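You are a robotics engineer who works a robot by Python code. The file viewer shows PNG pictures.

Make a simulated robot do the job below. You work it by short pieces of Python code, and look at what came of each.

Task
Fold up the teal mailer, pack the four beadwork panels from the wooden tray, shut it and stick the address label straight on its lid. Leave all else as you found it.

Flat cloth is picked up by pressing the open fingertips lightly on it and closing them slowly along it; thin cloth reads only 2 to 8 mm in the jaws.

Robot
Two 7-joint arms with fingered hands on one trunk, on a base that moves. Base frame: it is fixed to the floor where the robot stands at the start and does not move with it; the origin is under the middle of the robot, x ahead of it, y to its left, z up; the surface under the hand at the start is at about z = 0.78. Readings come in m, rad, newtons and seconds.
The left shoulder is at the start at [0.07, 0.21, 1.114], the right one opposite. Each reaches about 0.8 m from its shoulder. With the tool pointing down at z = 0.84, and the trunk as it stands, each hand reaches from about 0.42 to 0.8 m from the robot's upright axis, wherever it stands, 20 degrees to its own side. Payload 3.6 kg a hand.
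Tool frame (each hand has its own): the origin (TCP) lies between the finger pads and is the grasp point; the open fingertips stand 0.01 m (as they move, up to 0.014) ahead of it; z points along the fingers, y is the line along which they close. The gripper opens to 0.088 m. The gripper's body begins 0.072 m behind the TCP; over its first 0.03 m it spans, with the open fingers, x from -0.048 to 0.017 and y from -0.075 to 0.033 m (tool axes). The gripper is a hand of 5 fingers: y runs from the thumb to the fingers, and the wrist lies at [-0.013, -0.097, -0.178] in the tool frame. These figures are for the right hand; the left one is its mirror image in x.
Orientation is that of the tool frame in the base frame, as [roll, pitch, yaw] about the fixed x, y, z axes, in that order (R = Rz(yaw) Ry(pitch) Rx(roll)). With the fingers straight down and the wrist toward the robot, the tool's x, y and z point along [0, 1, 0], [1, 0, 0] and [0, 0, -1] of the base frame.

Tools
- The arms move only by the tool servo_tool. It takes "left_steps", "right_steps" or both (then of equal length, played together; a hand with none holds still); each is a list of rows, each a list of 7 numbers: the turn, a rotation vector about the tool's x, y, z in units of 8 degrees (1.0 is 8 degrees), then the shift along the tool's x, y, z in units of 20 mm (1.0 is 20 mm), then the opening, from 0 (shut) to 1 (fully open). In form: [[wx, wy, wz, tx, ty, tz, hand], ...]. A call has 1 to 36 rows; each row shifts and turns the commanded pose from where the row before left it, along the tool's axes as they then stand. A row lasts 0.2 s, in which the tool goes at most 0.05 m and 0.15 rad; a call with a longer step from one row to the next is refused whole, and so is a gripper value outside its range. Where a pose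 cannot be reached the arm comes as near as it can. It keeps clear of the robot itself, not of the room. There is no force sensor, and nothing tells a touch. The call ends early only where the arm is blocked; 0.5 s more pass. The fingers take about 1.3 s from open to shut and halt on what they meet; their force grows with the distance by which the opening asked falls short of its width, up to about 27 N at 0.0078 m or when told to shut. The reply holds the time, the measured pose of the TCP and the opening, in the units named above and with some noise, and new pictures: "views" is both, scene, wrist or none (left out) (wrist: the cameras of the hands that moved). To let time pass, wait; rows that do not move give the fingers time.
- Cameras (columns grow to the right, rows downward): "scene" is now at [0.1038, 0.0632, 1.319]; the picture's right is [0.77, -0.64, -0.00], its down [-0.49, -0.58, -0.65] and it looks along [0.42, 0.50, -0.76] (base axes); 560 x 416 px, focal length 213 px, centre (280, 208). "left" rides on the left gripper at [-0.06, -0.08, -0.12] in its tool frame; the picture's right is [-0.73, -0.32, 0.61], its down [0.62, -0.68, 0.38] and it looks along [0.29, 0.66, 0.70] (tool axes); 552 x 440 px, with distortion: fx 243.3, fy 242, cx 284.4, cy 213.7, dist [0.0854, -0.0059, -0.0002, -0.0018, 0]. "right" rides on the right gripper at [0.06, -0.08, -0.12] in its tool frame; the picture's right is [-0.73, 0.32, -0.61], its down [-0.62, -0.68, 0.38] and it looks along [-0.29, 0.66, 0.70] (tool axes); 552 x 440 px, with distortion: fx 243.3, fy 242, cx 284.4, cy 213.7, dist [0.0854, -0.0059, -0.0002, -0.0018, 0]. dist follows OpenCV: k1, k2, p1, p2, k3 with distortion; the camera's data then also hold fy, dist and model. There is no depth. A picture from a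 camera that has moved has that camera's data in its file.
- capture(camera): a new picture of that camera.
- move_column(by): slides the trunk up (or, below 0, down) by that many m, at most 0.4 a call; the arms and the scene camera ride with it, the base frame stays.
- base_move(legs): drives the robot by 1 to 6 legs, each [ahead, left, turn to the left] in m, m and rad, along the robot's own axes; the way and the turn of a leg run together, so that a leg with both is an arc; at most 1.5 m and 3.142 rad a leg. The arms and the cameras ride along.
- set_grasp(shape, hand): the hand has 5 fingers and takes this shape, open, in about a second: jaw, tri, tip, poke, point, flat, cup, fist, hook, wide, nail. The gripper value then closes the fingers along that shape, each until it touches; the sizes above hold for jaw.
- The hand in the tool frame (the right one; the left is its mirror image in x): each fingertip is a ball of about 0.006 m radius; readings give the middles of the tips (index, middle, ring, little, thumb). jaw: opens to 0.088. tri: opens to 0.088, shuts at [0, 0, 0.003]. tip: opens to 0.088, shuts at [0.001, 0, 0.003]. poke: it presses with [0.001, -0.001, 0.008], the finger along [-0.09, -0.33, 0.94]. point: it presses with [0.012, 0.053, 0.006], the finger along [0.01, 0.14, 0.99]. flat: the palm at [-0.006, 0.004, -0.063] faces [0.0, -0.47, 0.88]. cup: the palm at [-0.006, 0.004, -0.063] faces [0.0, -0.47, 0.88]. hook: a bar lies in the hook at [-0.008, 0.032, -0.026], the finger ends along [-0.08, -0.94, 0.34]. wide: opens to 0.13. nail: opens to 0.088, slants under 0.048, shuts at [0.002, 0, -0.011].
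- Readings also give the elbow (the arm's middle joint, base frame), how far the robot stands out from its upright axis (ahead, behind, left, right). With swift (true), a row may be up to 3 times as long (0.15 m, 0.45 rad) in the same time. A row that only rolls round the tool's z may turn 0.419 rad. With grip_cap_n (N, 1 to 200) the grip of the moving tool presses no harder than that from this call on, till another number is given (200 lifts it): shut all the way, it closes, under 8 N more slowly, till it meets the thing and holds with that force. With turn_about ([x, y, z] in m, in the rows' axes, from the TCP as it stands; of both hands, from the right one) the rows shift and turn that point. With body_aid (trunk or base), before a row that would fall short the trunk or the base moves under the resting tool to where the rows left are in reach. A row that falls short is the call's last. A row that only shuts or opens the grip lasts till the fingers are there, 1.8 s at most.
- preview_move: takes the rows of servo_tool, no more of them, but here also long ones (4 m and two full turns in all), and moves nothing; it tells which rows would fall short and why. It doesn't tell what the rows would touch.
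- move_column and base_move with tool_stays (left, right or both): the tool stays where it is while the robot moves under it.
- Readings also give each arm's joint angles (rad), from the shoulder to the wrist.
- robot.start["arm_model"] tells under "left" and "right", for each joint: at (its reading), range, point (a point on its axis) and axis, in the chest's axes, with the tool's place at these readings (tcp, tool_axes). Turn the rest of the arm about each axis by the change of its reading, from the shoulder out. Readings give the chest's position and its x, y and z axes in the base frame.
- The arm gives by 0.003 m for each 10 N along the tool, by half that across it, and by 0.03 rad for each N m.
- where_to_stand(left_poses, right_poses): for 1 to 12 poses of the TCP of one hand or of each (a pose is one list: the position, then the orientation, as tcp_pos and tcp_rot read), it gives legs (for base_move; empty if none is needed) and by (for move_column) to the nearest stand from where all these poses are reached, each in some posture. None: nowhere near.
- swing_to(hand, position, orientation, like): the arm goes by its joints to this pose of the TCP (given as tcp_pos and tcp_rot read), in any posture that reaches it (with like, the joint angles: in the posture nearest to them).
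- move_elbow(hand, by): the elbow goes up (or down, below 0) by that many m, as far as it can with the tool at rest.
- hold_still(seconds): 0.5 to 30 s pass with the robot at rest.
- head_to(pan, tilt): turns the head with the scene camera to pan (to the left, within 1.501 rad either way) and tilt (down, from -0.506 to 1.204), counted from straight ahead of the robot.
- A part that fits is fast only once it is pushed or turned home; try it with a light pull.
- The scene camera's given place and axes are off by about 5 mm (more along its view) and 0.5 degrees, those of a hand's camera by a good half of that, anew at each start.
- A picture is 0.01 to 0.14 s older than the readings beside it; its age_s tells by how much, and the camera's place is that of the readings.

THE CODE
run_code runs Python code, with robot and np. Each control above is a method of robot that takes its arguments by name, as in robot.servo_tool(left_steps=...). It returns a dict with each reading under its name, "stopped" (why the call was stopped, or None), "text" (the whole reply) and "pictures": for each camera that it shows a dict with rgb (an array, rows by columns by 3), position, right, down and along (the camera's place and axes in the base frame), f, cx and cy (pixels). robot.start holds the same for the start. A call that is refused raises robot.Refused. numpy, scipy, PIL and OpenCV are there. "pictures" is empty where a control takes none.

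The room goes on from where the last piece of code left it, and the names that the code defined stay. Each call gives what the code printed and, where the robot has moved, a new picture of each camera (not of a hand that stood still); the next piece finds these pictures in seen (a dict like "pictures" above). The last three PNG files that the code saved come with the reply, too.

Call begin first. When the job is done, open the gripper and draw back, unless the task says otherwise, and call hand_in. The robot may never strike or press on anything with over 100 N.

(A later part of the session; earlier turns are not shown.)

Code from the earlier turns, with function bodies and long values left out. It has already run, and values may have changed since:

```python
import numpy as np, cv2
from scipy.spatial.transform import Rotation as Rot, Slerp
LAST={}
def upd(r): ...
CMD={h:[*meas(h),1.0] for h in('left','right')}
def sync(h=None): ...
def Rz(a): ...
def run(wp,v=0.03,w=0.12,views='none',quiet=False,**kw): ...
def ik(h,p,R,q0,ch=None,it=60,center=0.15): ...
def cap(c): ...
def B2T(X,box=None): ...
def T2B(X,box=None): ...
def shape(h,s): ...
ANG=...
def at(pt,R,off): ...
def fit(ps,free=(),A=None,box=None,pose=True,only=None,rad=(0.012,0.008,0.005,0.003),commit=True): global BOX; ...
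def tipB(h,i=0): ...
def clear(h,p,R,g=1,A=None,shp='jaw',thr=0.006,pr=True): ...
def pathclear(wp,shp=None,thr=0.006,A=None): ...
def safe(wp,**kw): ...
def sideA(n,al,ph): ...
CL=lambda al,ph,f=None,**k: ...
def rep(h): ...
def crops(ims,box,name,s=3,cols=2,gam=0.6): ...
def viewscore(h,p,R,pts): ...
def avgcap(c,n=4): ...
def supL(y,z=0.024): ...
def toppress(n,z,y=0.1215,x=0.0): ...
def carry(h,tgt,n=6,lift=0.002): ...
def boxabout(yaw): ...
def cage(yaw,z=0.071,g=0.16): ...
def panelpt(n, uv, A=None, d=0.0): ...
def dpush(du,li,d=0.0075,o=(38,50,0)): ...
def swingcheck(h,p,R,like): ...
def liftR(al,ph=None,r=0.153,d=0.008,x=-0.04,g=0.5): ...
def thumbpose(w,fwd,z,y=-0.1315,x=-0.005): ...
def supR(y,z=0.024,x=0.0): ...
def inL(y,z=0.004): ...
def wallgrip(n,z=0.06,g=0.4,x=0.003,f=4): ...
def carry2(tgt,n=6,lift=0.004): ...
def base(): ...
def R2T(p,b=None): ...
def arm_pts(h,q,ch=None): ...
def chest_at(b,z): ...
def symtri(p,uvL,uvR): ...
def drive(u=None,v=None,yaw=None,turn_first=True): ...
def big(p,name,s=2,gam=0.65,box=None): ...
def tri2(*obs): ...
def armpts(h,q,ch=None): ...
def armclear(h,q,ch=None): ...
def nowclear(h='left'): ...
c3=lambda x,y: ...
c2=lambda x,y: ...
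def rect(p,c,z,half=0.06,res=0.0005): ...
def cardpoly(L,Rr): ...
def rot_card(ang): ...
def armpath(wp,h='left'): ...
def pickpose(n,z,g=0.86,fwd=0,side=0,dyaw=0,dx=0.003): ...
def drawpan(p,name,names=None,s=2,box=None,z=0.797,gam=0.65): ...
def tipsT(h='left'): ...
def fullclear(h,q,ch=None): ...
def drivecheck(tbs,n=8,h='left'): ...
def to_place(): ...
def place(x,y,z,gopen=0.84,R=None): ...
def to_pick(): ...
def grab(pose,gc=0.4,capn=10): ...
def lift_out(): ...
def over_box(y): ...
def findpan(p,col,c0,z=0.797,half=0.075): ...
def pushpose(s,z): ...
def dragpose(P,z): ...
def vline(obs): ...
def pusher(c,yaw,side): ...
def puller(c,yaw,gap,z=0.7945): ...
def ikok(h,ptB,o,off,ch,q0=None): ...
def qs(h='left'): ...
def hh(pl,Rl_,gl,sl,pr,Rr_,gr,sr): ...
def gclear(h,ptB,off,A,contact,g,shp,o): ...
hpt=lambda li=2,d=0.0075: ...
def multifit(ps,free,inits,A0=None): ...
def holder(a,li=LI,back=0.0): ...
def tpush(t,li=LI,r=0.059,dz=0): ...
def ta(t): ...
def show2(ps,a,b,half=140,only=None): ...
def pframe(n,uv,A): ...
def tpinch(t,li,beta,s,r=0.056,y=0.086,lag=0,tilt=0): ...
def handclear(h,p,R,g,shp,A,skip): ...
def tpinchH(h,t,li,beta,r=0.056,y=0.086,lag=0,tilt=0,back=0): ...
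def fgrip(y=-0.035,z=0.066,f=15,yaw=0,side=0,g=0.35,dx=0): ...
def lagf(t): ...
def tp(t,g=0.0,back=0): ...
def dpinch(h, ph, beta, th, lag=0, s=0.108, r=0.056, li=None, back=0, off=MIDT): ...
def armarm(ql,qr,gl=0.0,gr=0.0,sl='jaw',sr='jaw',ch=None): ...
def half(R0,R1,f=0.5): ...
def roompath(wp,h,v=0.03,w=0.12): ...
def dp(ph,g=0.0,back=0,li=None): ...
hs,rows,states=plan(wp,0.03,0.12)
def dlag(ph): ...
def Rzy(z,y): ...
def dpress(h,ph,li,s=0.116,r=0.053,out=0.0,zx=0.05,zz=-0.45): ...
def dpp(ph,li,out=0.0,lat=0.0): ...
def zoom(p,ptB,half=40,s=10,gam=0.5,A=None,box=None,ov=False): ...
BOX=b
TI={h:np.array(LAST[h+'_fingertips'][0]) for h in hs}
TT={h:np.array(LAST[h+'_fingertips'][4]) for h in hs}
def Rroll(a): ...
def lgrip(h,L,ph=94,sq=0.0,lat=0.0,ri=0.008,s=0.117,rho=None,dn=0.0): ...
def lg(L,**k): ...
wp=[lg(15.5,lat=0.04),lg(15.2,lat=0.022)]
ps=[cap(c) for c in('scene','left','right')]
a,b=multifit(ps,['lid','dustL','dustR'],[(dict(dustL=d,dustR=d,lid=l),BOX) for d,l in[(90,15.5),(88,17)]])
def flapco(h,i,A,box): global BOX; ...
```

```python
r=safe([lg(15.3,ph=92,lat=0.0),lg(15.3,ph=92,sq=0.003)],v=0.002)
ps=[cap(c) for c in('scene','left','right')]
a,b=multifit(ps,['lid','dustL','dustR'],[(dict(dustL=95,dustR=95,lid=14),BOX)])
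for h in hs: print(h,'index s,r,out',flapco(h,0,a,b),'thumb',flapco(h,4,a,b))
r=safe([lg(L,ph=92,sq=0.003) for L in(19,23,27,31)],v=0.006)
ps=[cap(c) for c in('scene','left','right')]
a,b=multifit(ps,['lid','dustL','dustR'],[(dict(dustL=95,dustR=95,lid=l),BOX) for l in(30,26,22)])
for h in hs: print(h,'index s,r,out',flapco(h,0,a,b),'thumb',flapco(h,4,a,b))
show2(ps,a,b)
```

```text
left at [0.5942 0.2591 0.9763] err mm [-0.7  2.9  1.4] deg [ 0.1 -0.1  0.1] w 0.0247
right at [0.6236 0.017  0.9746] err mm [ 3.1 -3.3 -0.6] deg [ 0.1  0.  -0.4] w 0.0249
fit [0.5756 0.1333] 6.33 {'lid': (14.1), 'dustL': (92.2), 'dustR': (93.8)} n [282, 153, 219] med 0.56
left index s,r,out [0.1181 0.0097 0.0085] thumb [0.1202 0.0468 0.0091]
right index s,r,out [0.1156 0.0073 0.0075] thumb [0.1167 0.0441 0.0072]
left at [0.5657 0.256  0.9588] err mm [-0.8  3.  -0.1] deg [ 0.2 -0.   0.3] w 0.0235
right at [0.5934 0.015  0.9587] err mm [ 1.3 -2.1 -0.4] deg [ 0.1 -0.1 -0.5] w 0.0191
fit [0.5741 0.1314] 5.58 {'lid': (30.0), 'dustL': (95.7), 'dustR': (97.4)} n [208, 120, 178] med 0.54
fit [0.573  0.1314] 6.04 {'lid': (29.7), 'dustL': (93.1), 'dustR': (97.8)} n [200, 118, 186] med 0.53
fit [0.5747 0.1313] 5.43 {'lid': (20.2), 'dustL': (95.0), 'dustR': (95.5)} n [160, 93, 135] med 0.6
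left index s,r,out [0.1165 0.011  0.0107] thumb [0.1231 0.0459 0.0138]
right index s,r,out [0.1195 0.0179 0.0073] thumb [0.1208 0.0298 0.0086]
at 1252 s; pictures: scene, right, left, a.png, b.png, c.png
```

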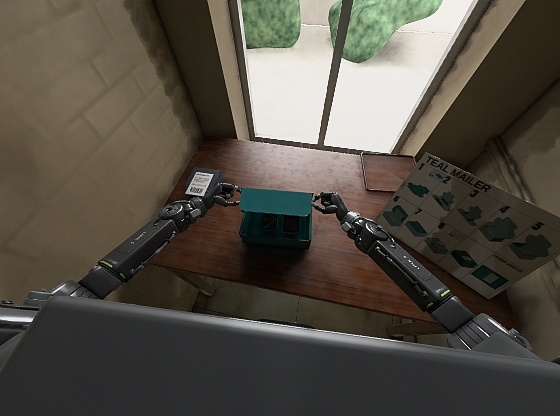

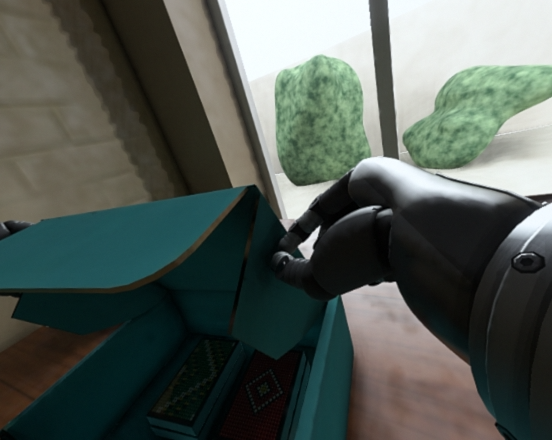

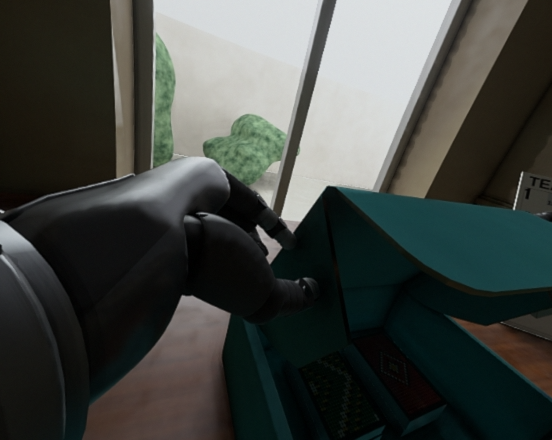

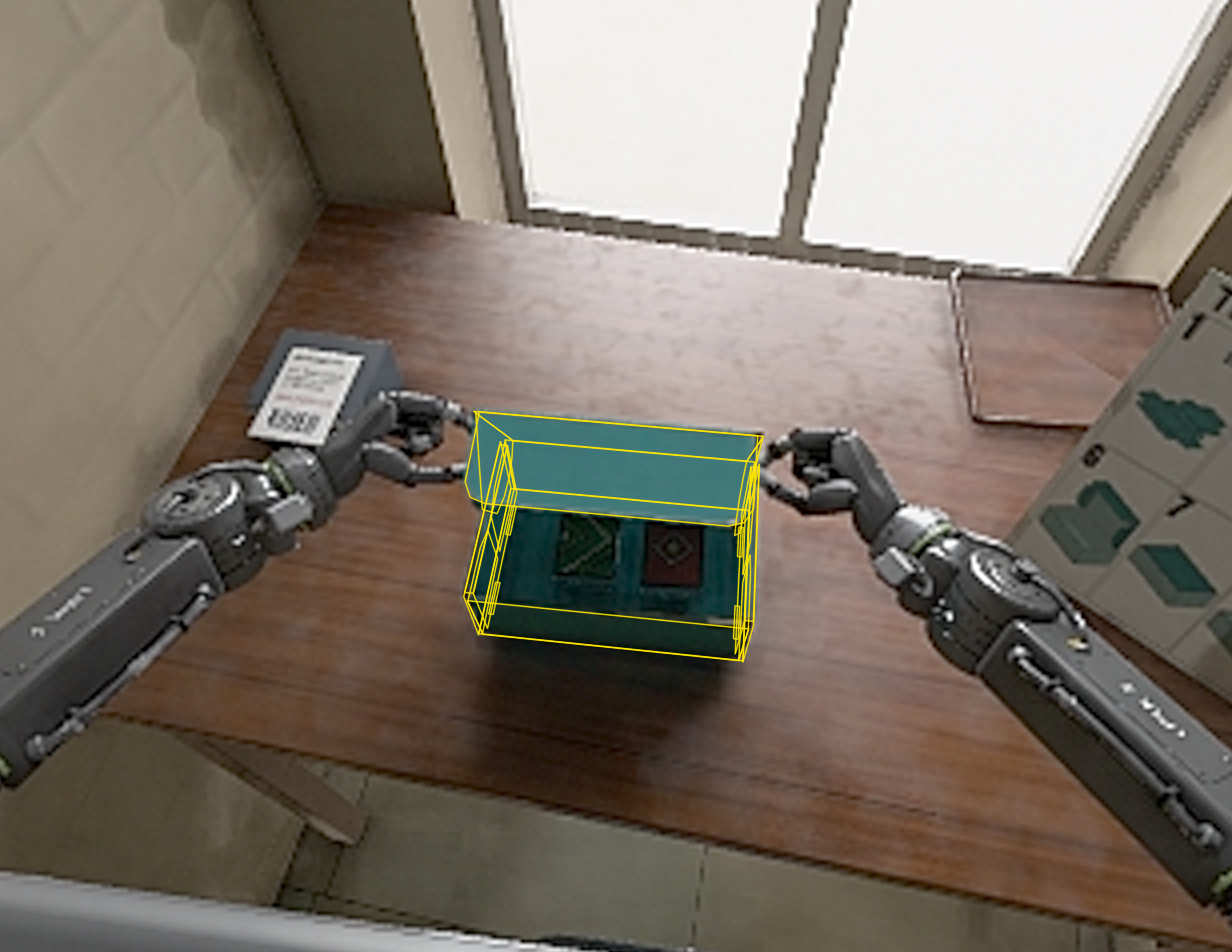

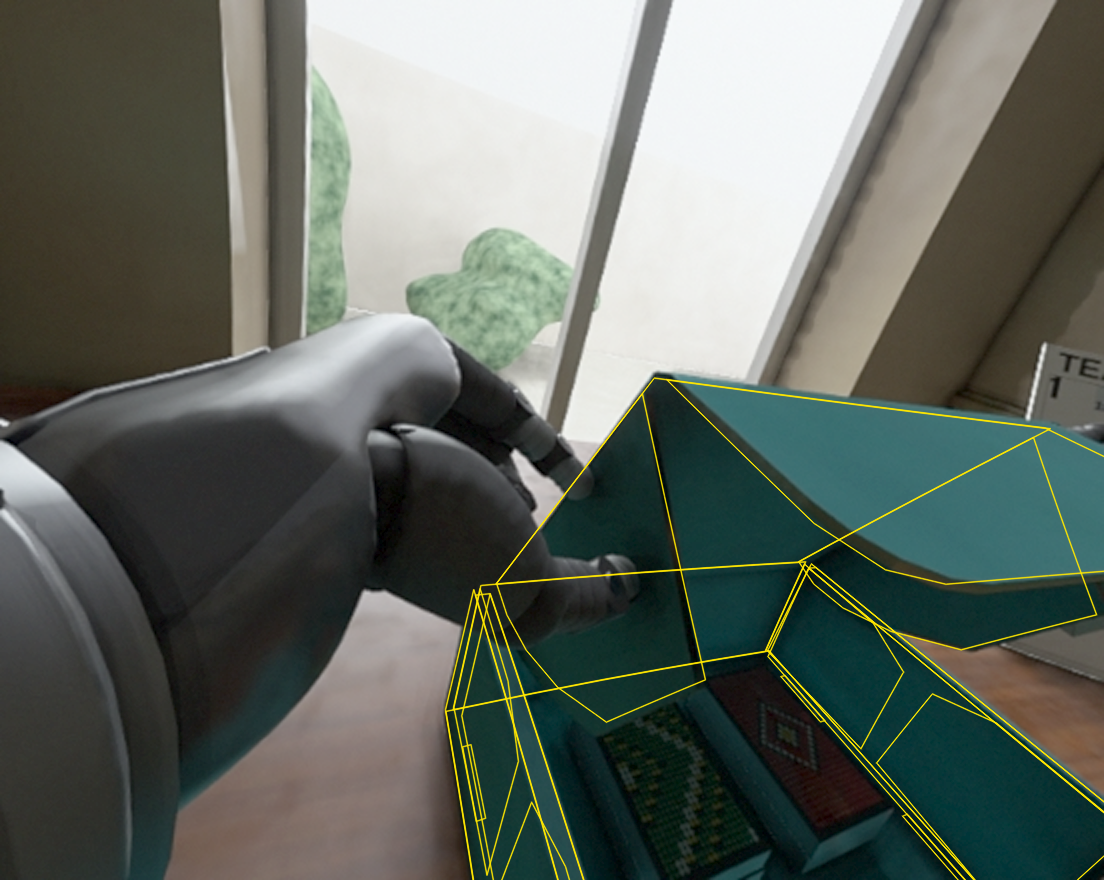

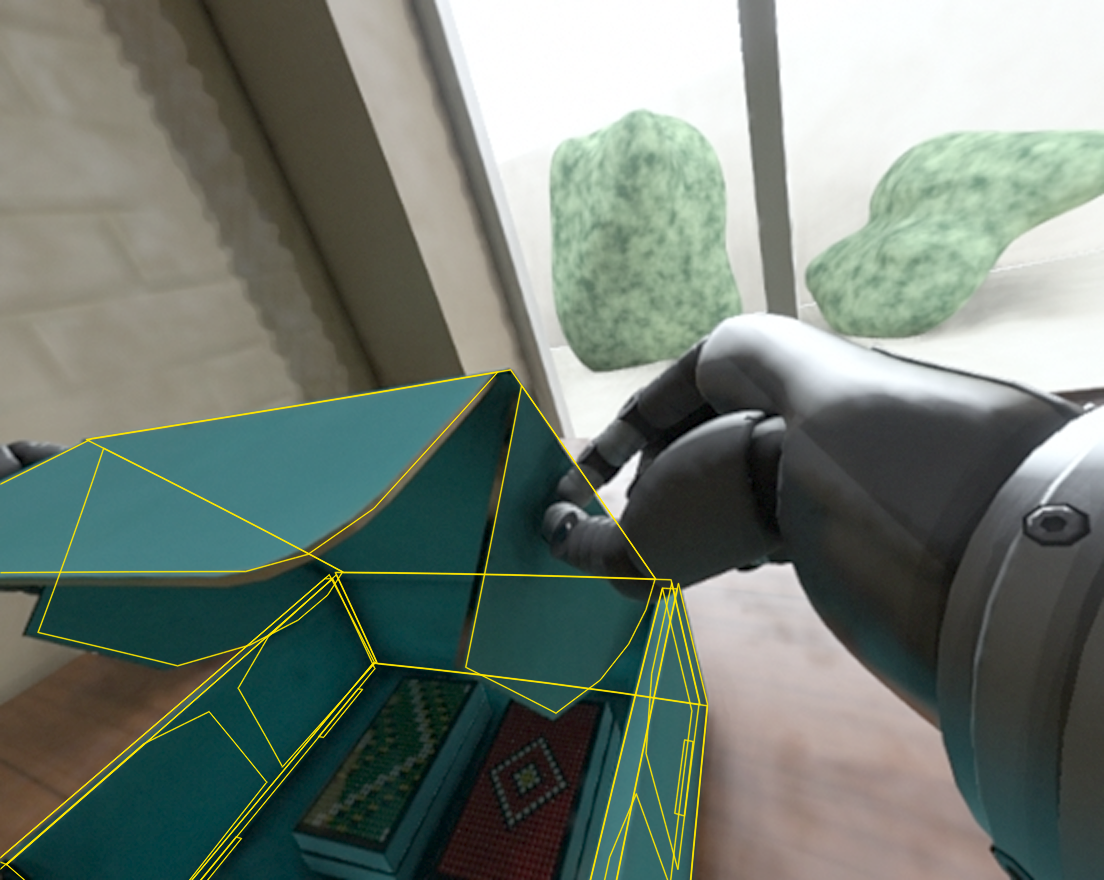

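```python
r=safe([lg(L,ph=92,sq=0.003) for L in(35,39,43,48)],v=0.007)
ps=[cap(c) for c in('scene','left','right')]
a,b=multifit(ps,['lid','dustL','dustR'],[(dict(dustL=94,dustR=97,lid=l),dict(c=np.array([0.574,0.132]),yaw=6)) for l in(47,43,39)])
for h in hs: print(h,'index s,r,out',flapco(h,0,a,b),'thumb',flapco(h,4,a,b))
show2(ps,a,b)
```

```text
left at [0.5404 0.2519 0.9345] err mm [-1.2  1.6  1.2] deg [-0.   0.  -0.1] w 0.0239
right at [0.5673 0.0141 0.9324] err mm [ 0.2 -0.3 -1.1] deg [-0.1 -0.3 -0.6] w 0.0234
fit [0.5753 0.1319] 6.71 {'lid': (48.3), 'dustL': (82.0), 'dustR': (90.5)} n [176, 81, 98] med 0.6
fit [0.5754 0.1319] 6.69 {'lid': (41.1), 'dustL': (87.2), 'dustR': (102.3)} n [142, 92, 120] med 0.6
fit [0.5754 0.1319] 6.71 {'lid': (45.5), 'dustL': (81.4), 'dustR': (104.4)} n [134, 88, 119] med 0.6
left index s,r,out [0.1177 0.0066 0.006 ] thumb [0.1298 0.0423 0.0022]
right index s,r,out [0.1164 0.0101 0.0025] thumb [ 1.283e-01  4.220e-02 -1.000e-04]
at 1254 s; pictures: scene, right, left, a.png, b.png, c.png
```

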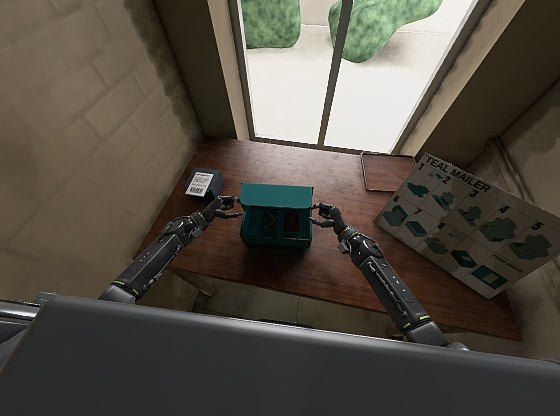

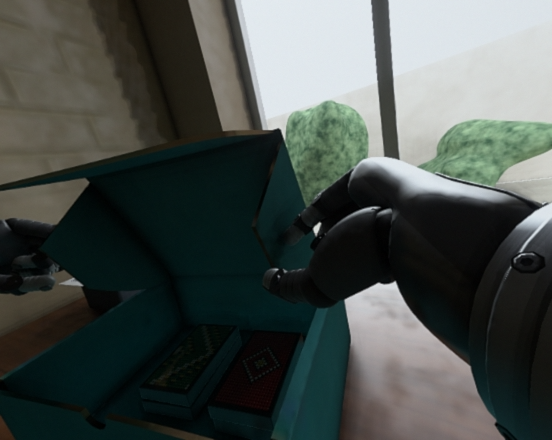

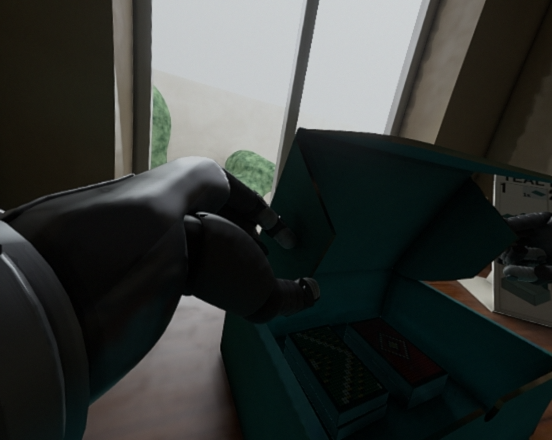

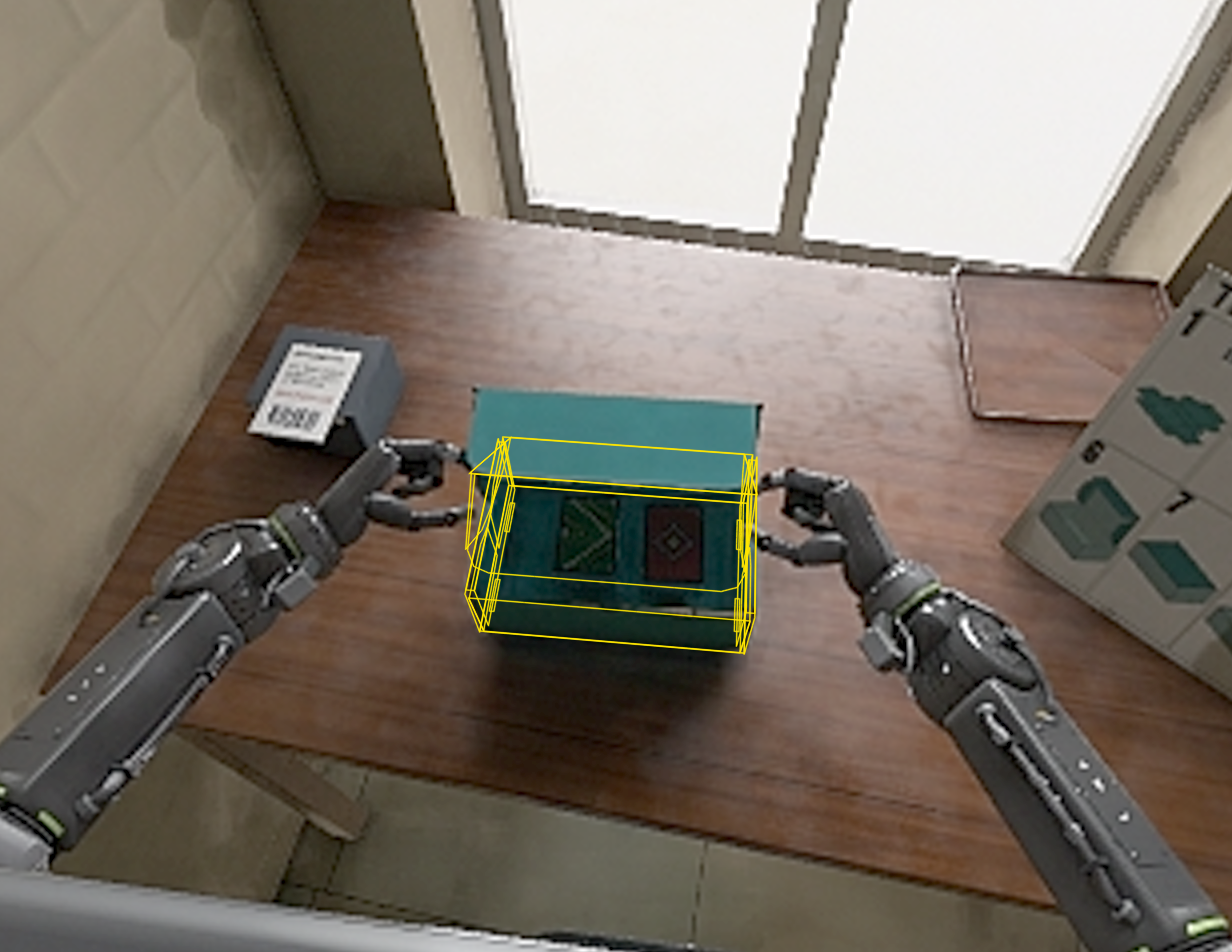

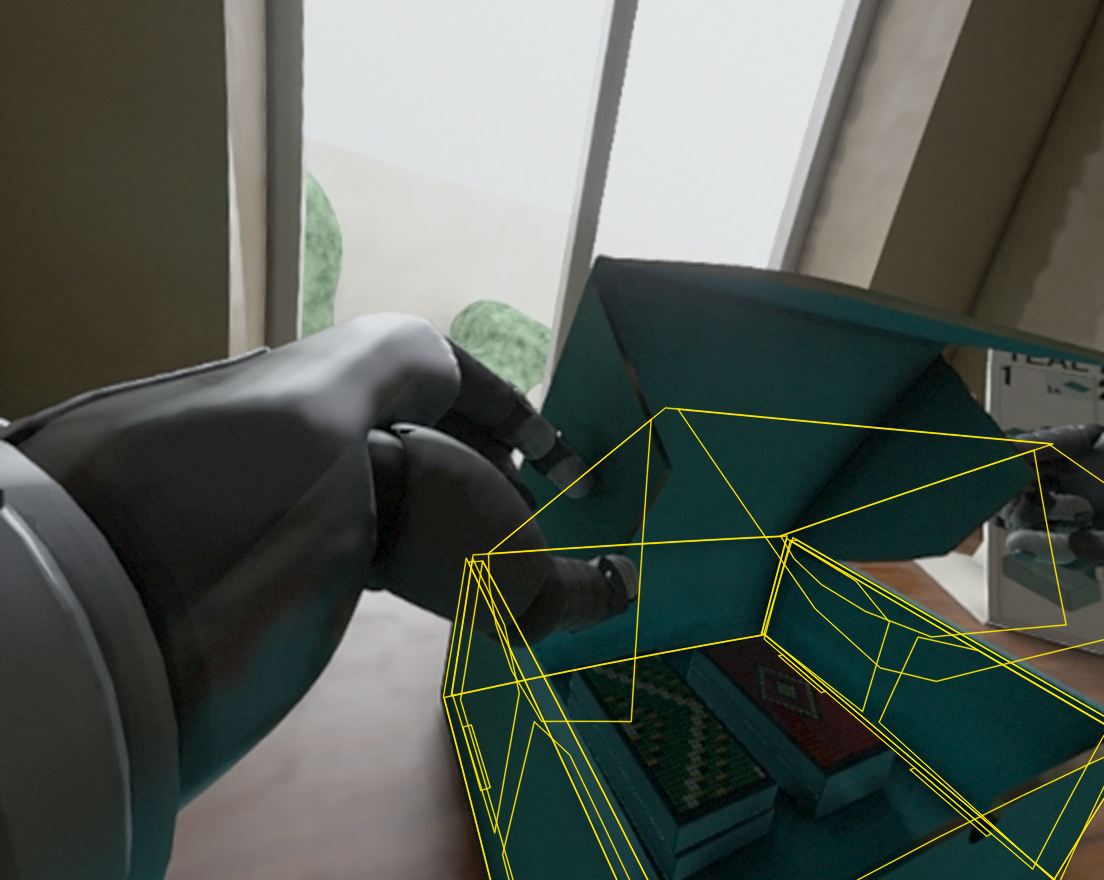

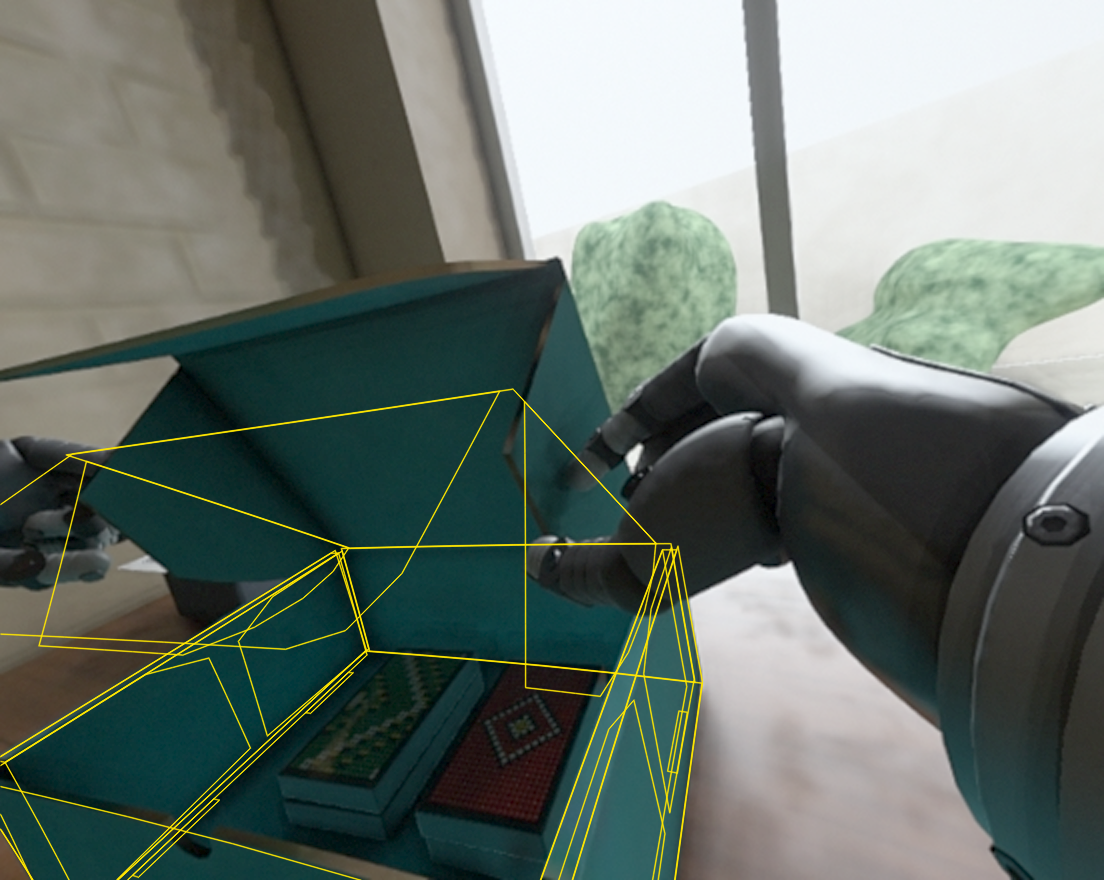

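```python
r=safe([lg(46,ph=92,lat=0.012),lg(40,ph=92,lat=0.06)],v=0.008)
ps=[cap(c) for c in('scene','left','right')]
a,b=multifit(ps,['lid','tuck','dustL','dustR'],[(dict(dustL=d,dustR=d,lid=l),dict(c=np.array([0.575,0.132]),yaw=6.5)) for l,d in((17,72),(20,78),(22,85))])
show2(ps,a,b)
shape('left','point');shape('right','point')
for h in hs: print(h,np.round(LAST[h+'_fingertips'],4))
```

```text
left at [0.5454 0.3151 0.9471] err mm [-0.1  1.   0.8] deg [-0.2 -0.  -0.1] w 0.0255
right at [ 0.5856 -0.0485  0.9461] err mm [ 0.8 -1.5 -0.4] deg [ 0.2 -0.2 -0.3] w 0.0253
fit [0.5746 0.1322] 7.2 {'lid': (17.6), 'tuck': (74.7), 'dustL': (75.1), 'dustR': (74.6)} n [270, 185, 204] med 0.57
fit [0.5745 0.1322] 7.29 {'lid': (17.6), 'tuck': (72.3), 'dustL': (74.9), 'dustR': (74.6)} n [268, 178, 212] med 0.55
fit [0.5746 0.1322] 7.16 {'lid': (17.6), 'tuck': (74.9), 'dustL': (75.2), 'dustR': (89.4)} n [258, 176, 195] med 0.56
left [[-0.0113  0.0521  0.0004]
 [ 0.008  -0.0059 -0.0481]
 [ 0.0215 -0.0076 -0.053 ]
 [ 0.0312 -0.0081 -0.0567]
 [-0.015   0.0262 -0.0224]]
right [[ 0.0112  0.0541  0.0003]
 [-0.0076 -0.0056 -0.0476]
 [-0.021  -0.0093 -0.0485]
 [-0.031  -0.0078 -0.0525]
 [ 0.0163  0.0281 -0.023 ]]
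at 1260 s; pictures: scene, right, left, a.png, b.png, c.png
```

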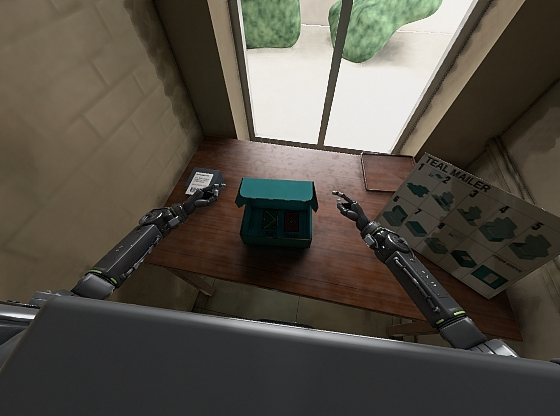

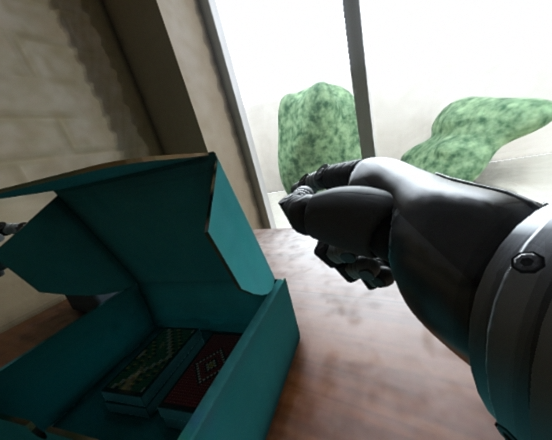

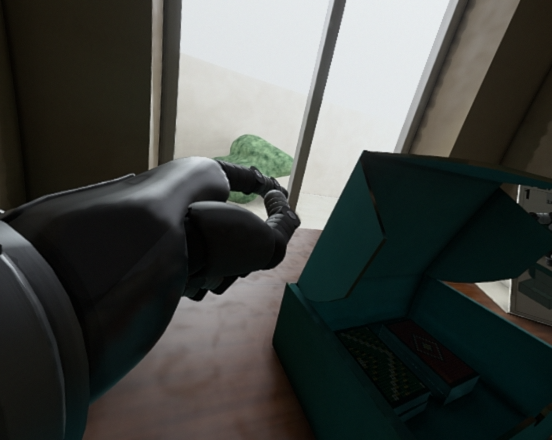

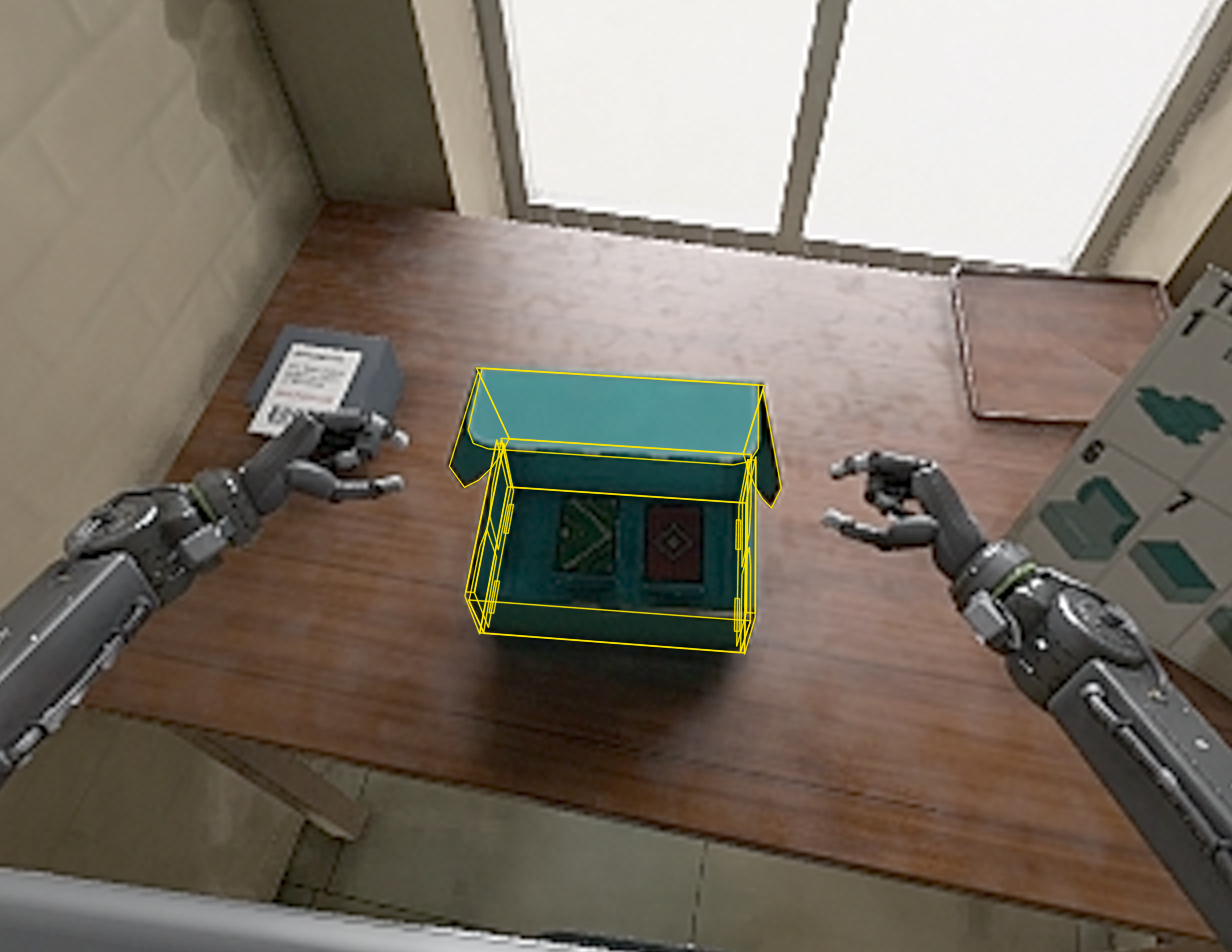

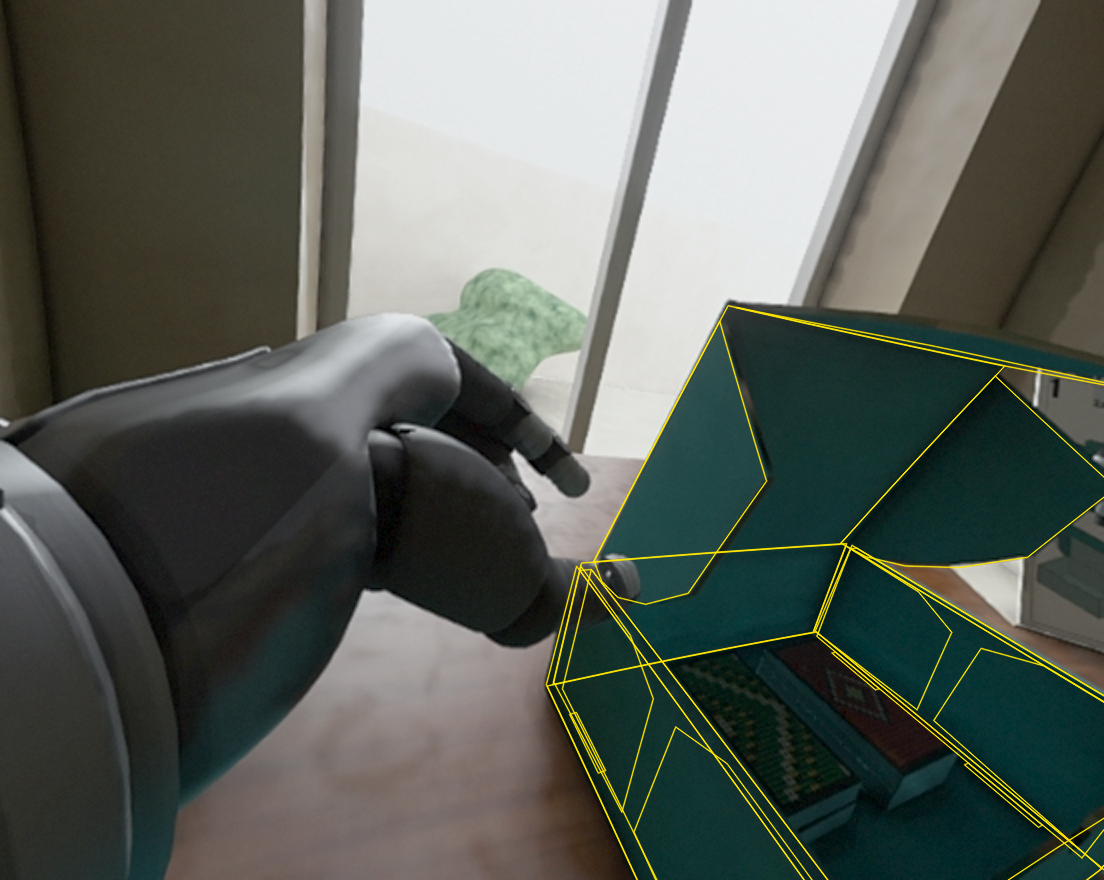

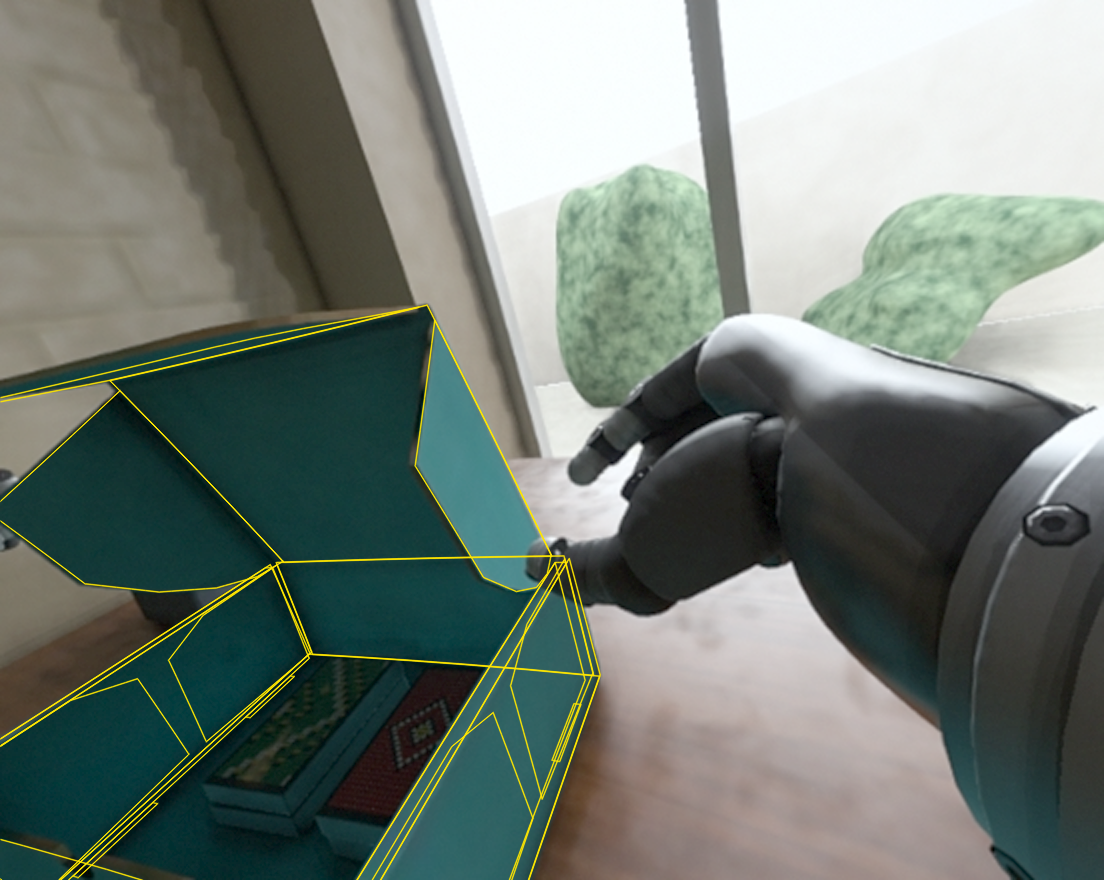

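```python
BOX=b;ANG.update(a);ANG['tuck']=71
r=run([{h:(None,None,1.0) for h in hs}|{'n':1},{h:(None,None,1.0) for h in hs}|{'n':3}])
F={h:np.mean([upd(robot.hold_still(seconds=0.5))[h+'_fingertips'] for i in range(2)],0) for h in hs}
for h in hs: print(h,np.round(F[h][[0,4]],4))
mir=np.array([-1,1,1]);PI_=(F['right'][0]+F['left'][0]*mir)/2;PTh=(F['right'][4]+F['left'][4]*mir)/2
def strad(h,L,ph=95,s=0.114,lat=0.0,gap=0.0,rho=None):
    sg=1 if h=='left' else -1;n='dust'+('L' if sg>0 else 'R');m=mir if sg>0 else 1
    Labs=L+ANG['back']-90
    rho=np.interp(Labs,[0,30,65],[0,30,44]) if rho is None else rho
    R=Rroll(rho)@Rzy([0,-sg*0.9,-0.43],[1,0,0])
    o,es,ey,en=pframe('lid',(0.165,0),{'lid':L})
    pi=o+s*es-(0.0078+gap)*en
    pt=pi+R@((PTh-PI_)*m);rr=(pt-o)@en
    yy=0.1125+0.0075/np.sin(np.radians(ph))+rr/np.tan(np.radians(ph))+lat
    pi=pi+np.array([0,sg*yy-pt[1],0])
    R=Rz(BOX['yaw'])@R
    return at(B2T(pi),R,PI_*m),R,1.0
def st(L,**k): return {h:strad(h,L,**k) for h in hs}
for h in hs:
    q=np.array(LAST[h+'_joint angles']);m=mir if h=='left' else 1
    for L in(18,32,50,67):
        p,R,g=strad(h,L);q,e,mg,el=ik(h,p,R,q,it=30,center=0.05);n='dust'+h[0].upper();A={'dustL':95,'dustR':95,'lid':L}
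        o,ex,ey,en=pframe(n,(0.165,(1 if h=='left' else -1)*0.1125),A);d=T2B(p+R@(PTh*m))-o
        print(h,L,round(e,4),round(mg,2),np.round(T2B(p+R@(PI_*m)),4),'thumb s,r',np.round([d@ex,abs(d@ey)],4),end='');clear(h,p,R,1.0,A,'point',0.008)
wp=[st(17.6,lat=0.06,gap=0.008),st(17.6,lat=0.012,gap=0.006)]
pathclear(wp,thr=0.01);roompath(wp,'left')
```

```text
left at [0.5454 0.3149 0.9473] err mm [-0.2  0.8  1. ] deg [-0.1 -0.1 -0.1] w 0.0
right at [ 0.5855 -0.0485  0.9459] err mm [ 0.7 -1.4 -0.6] deg [ 0.1 -0.2 -0.2] w 0.0805
left [[-0.0113  0.0521  0.0004]
 [-0.015   0.0262 -0.0224]]
right [[ 0.0114  0.052  -0.0007]
 [ 0.0144  0.0255 -0.023 ]]
left 18 0.0 0.71 [0.061  0.0995 0.1967] thumb s,r [0.1267 0.0178]    {'thumb-dustL': -1, 'index-lid': 1, 'index-dustL': 1}
left 32 0.0 0.7 [0.0347 0.0995 0.1876] thumb s,r [0.1267 0.0178]    {'thumb-dustL': -1, 'index-lid': 1, 'index-dustL': 1}
left 50 0.0 0.53 [0.0054 0.0998 0.167 ] thumb s,r [0.1314 0.015 ]    {'thumb-dustL': -1, 'index-lid': 2, 'index-dustL': 2, 'thumb-lid': 6}
left 67 0.0 0.3 [-0.0151  0.1001  0.1402] thumb s,r [0.1353 0.0115]    {'thumb-dustL': -1, 'thumb-lid': 3, 'index-lid': 3, 'index-dustL': 3}
right 18 0.0 0.77 [ 0.061  -0.0995  0.1967] thumb s,r [0.1267 0.0178]    {'thumb-dustR': -1, 'index-lid': 1, 'index-dustR': 1}
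right 32 0.0 0.76 [ 0.0347 -0.0995  0.1876] thumb s,r [0.1267 0.0178]    {'thumb-dustR': -1, 'index-lid': 1, 'index-dustR': 1}
right 50 0.0 0.67 [ 0.0054 -0.0998  0.167 ] thumb s,r [0.1314 0.015 ]    {'thumb-dustR': -1, 'index-lid': 2, 'index-dustR': 2, 'thumb-lid': 6}
right 67 0.0 0.47 [-0.0151 -0.1001  0.1402] thumb s,r [0.1353 0.0115]    {'thumb-dustR': -1, 'thumb-lid': 3, 'index-lid': 3, 'index-dustR': 3}
left 7 {'thumb-dustL': (7, 6), 'index-lid': (9, 6), 'index-dustL': (9, 6)}
right 7 {'thumb-dustR': (7, 6), 'index-lid': (9, 6), 'index-dustR': (9, 6)}
left wall 0.153 dispenser 0.061 table 0.154
at 1263 s; pictures: scene, right
```

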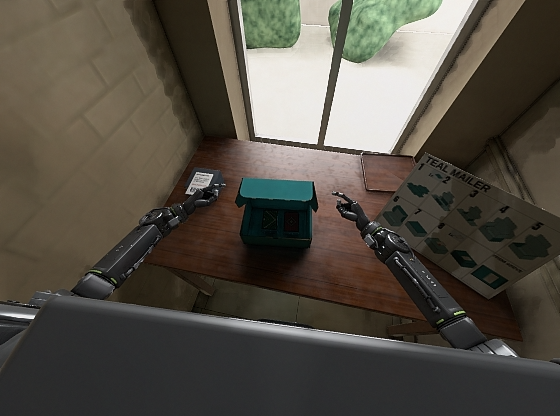

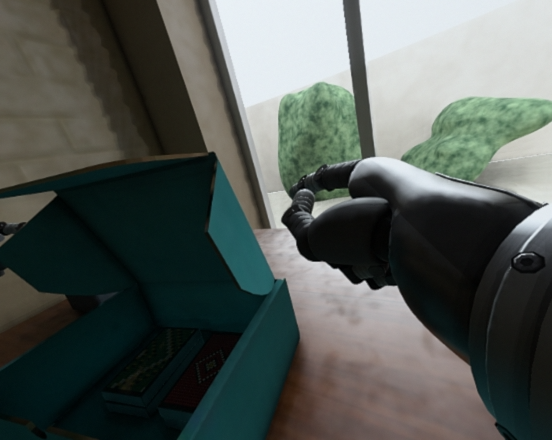

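```python
r=safe(wp,v=0.02)
ps=[cap(c) for c in('scene','left','right')]
a,b=fit(ps,['lid','dustL','dustR'],commit=False)
for h in hs: print(h,'index s,r,out',flapco(h,0,{**a,'dustL':90,'dustR':90},b),'thumb',flapco(h,4,a,b))
show2(ps,a,b)
```

```text
left at [0.5787 0.2508 0.955 ] err mm [-1.3  0.2  0.5] deg [ 0.   0.2 -0.1] w 0.0
right at [0.6098 0.0181 0.9547] err mm [ 0.5 -0.7  0.2] deg [ 0.1 -0.1 -0.3] w 0.0805
fit [0.5746 0.1327] 7.19 {'lid': np.float64(17.5), 'dustL': np.float64(74.8), 'dustR': np.float64(74.2)} n [266, 123, 171] med 0.48
left index s,r,out [ 0.1144 -0.0125 -0.0012] thumb [0.1276 0.0175 0.0137]
right index s,r,out [ 0.1144 -0.0139  0.0016] thumb [0.1267 0.0178 0.0161]
at 1264 s; pictures: scene, right, left, a.png, b.png, c.png
```

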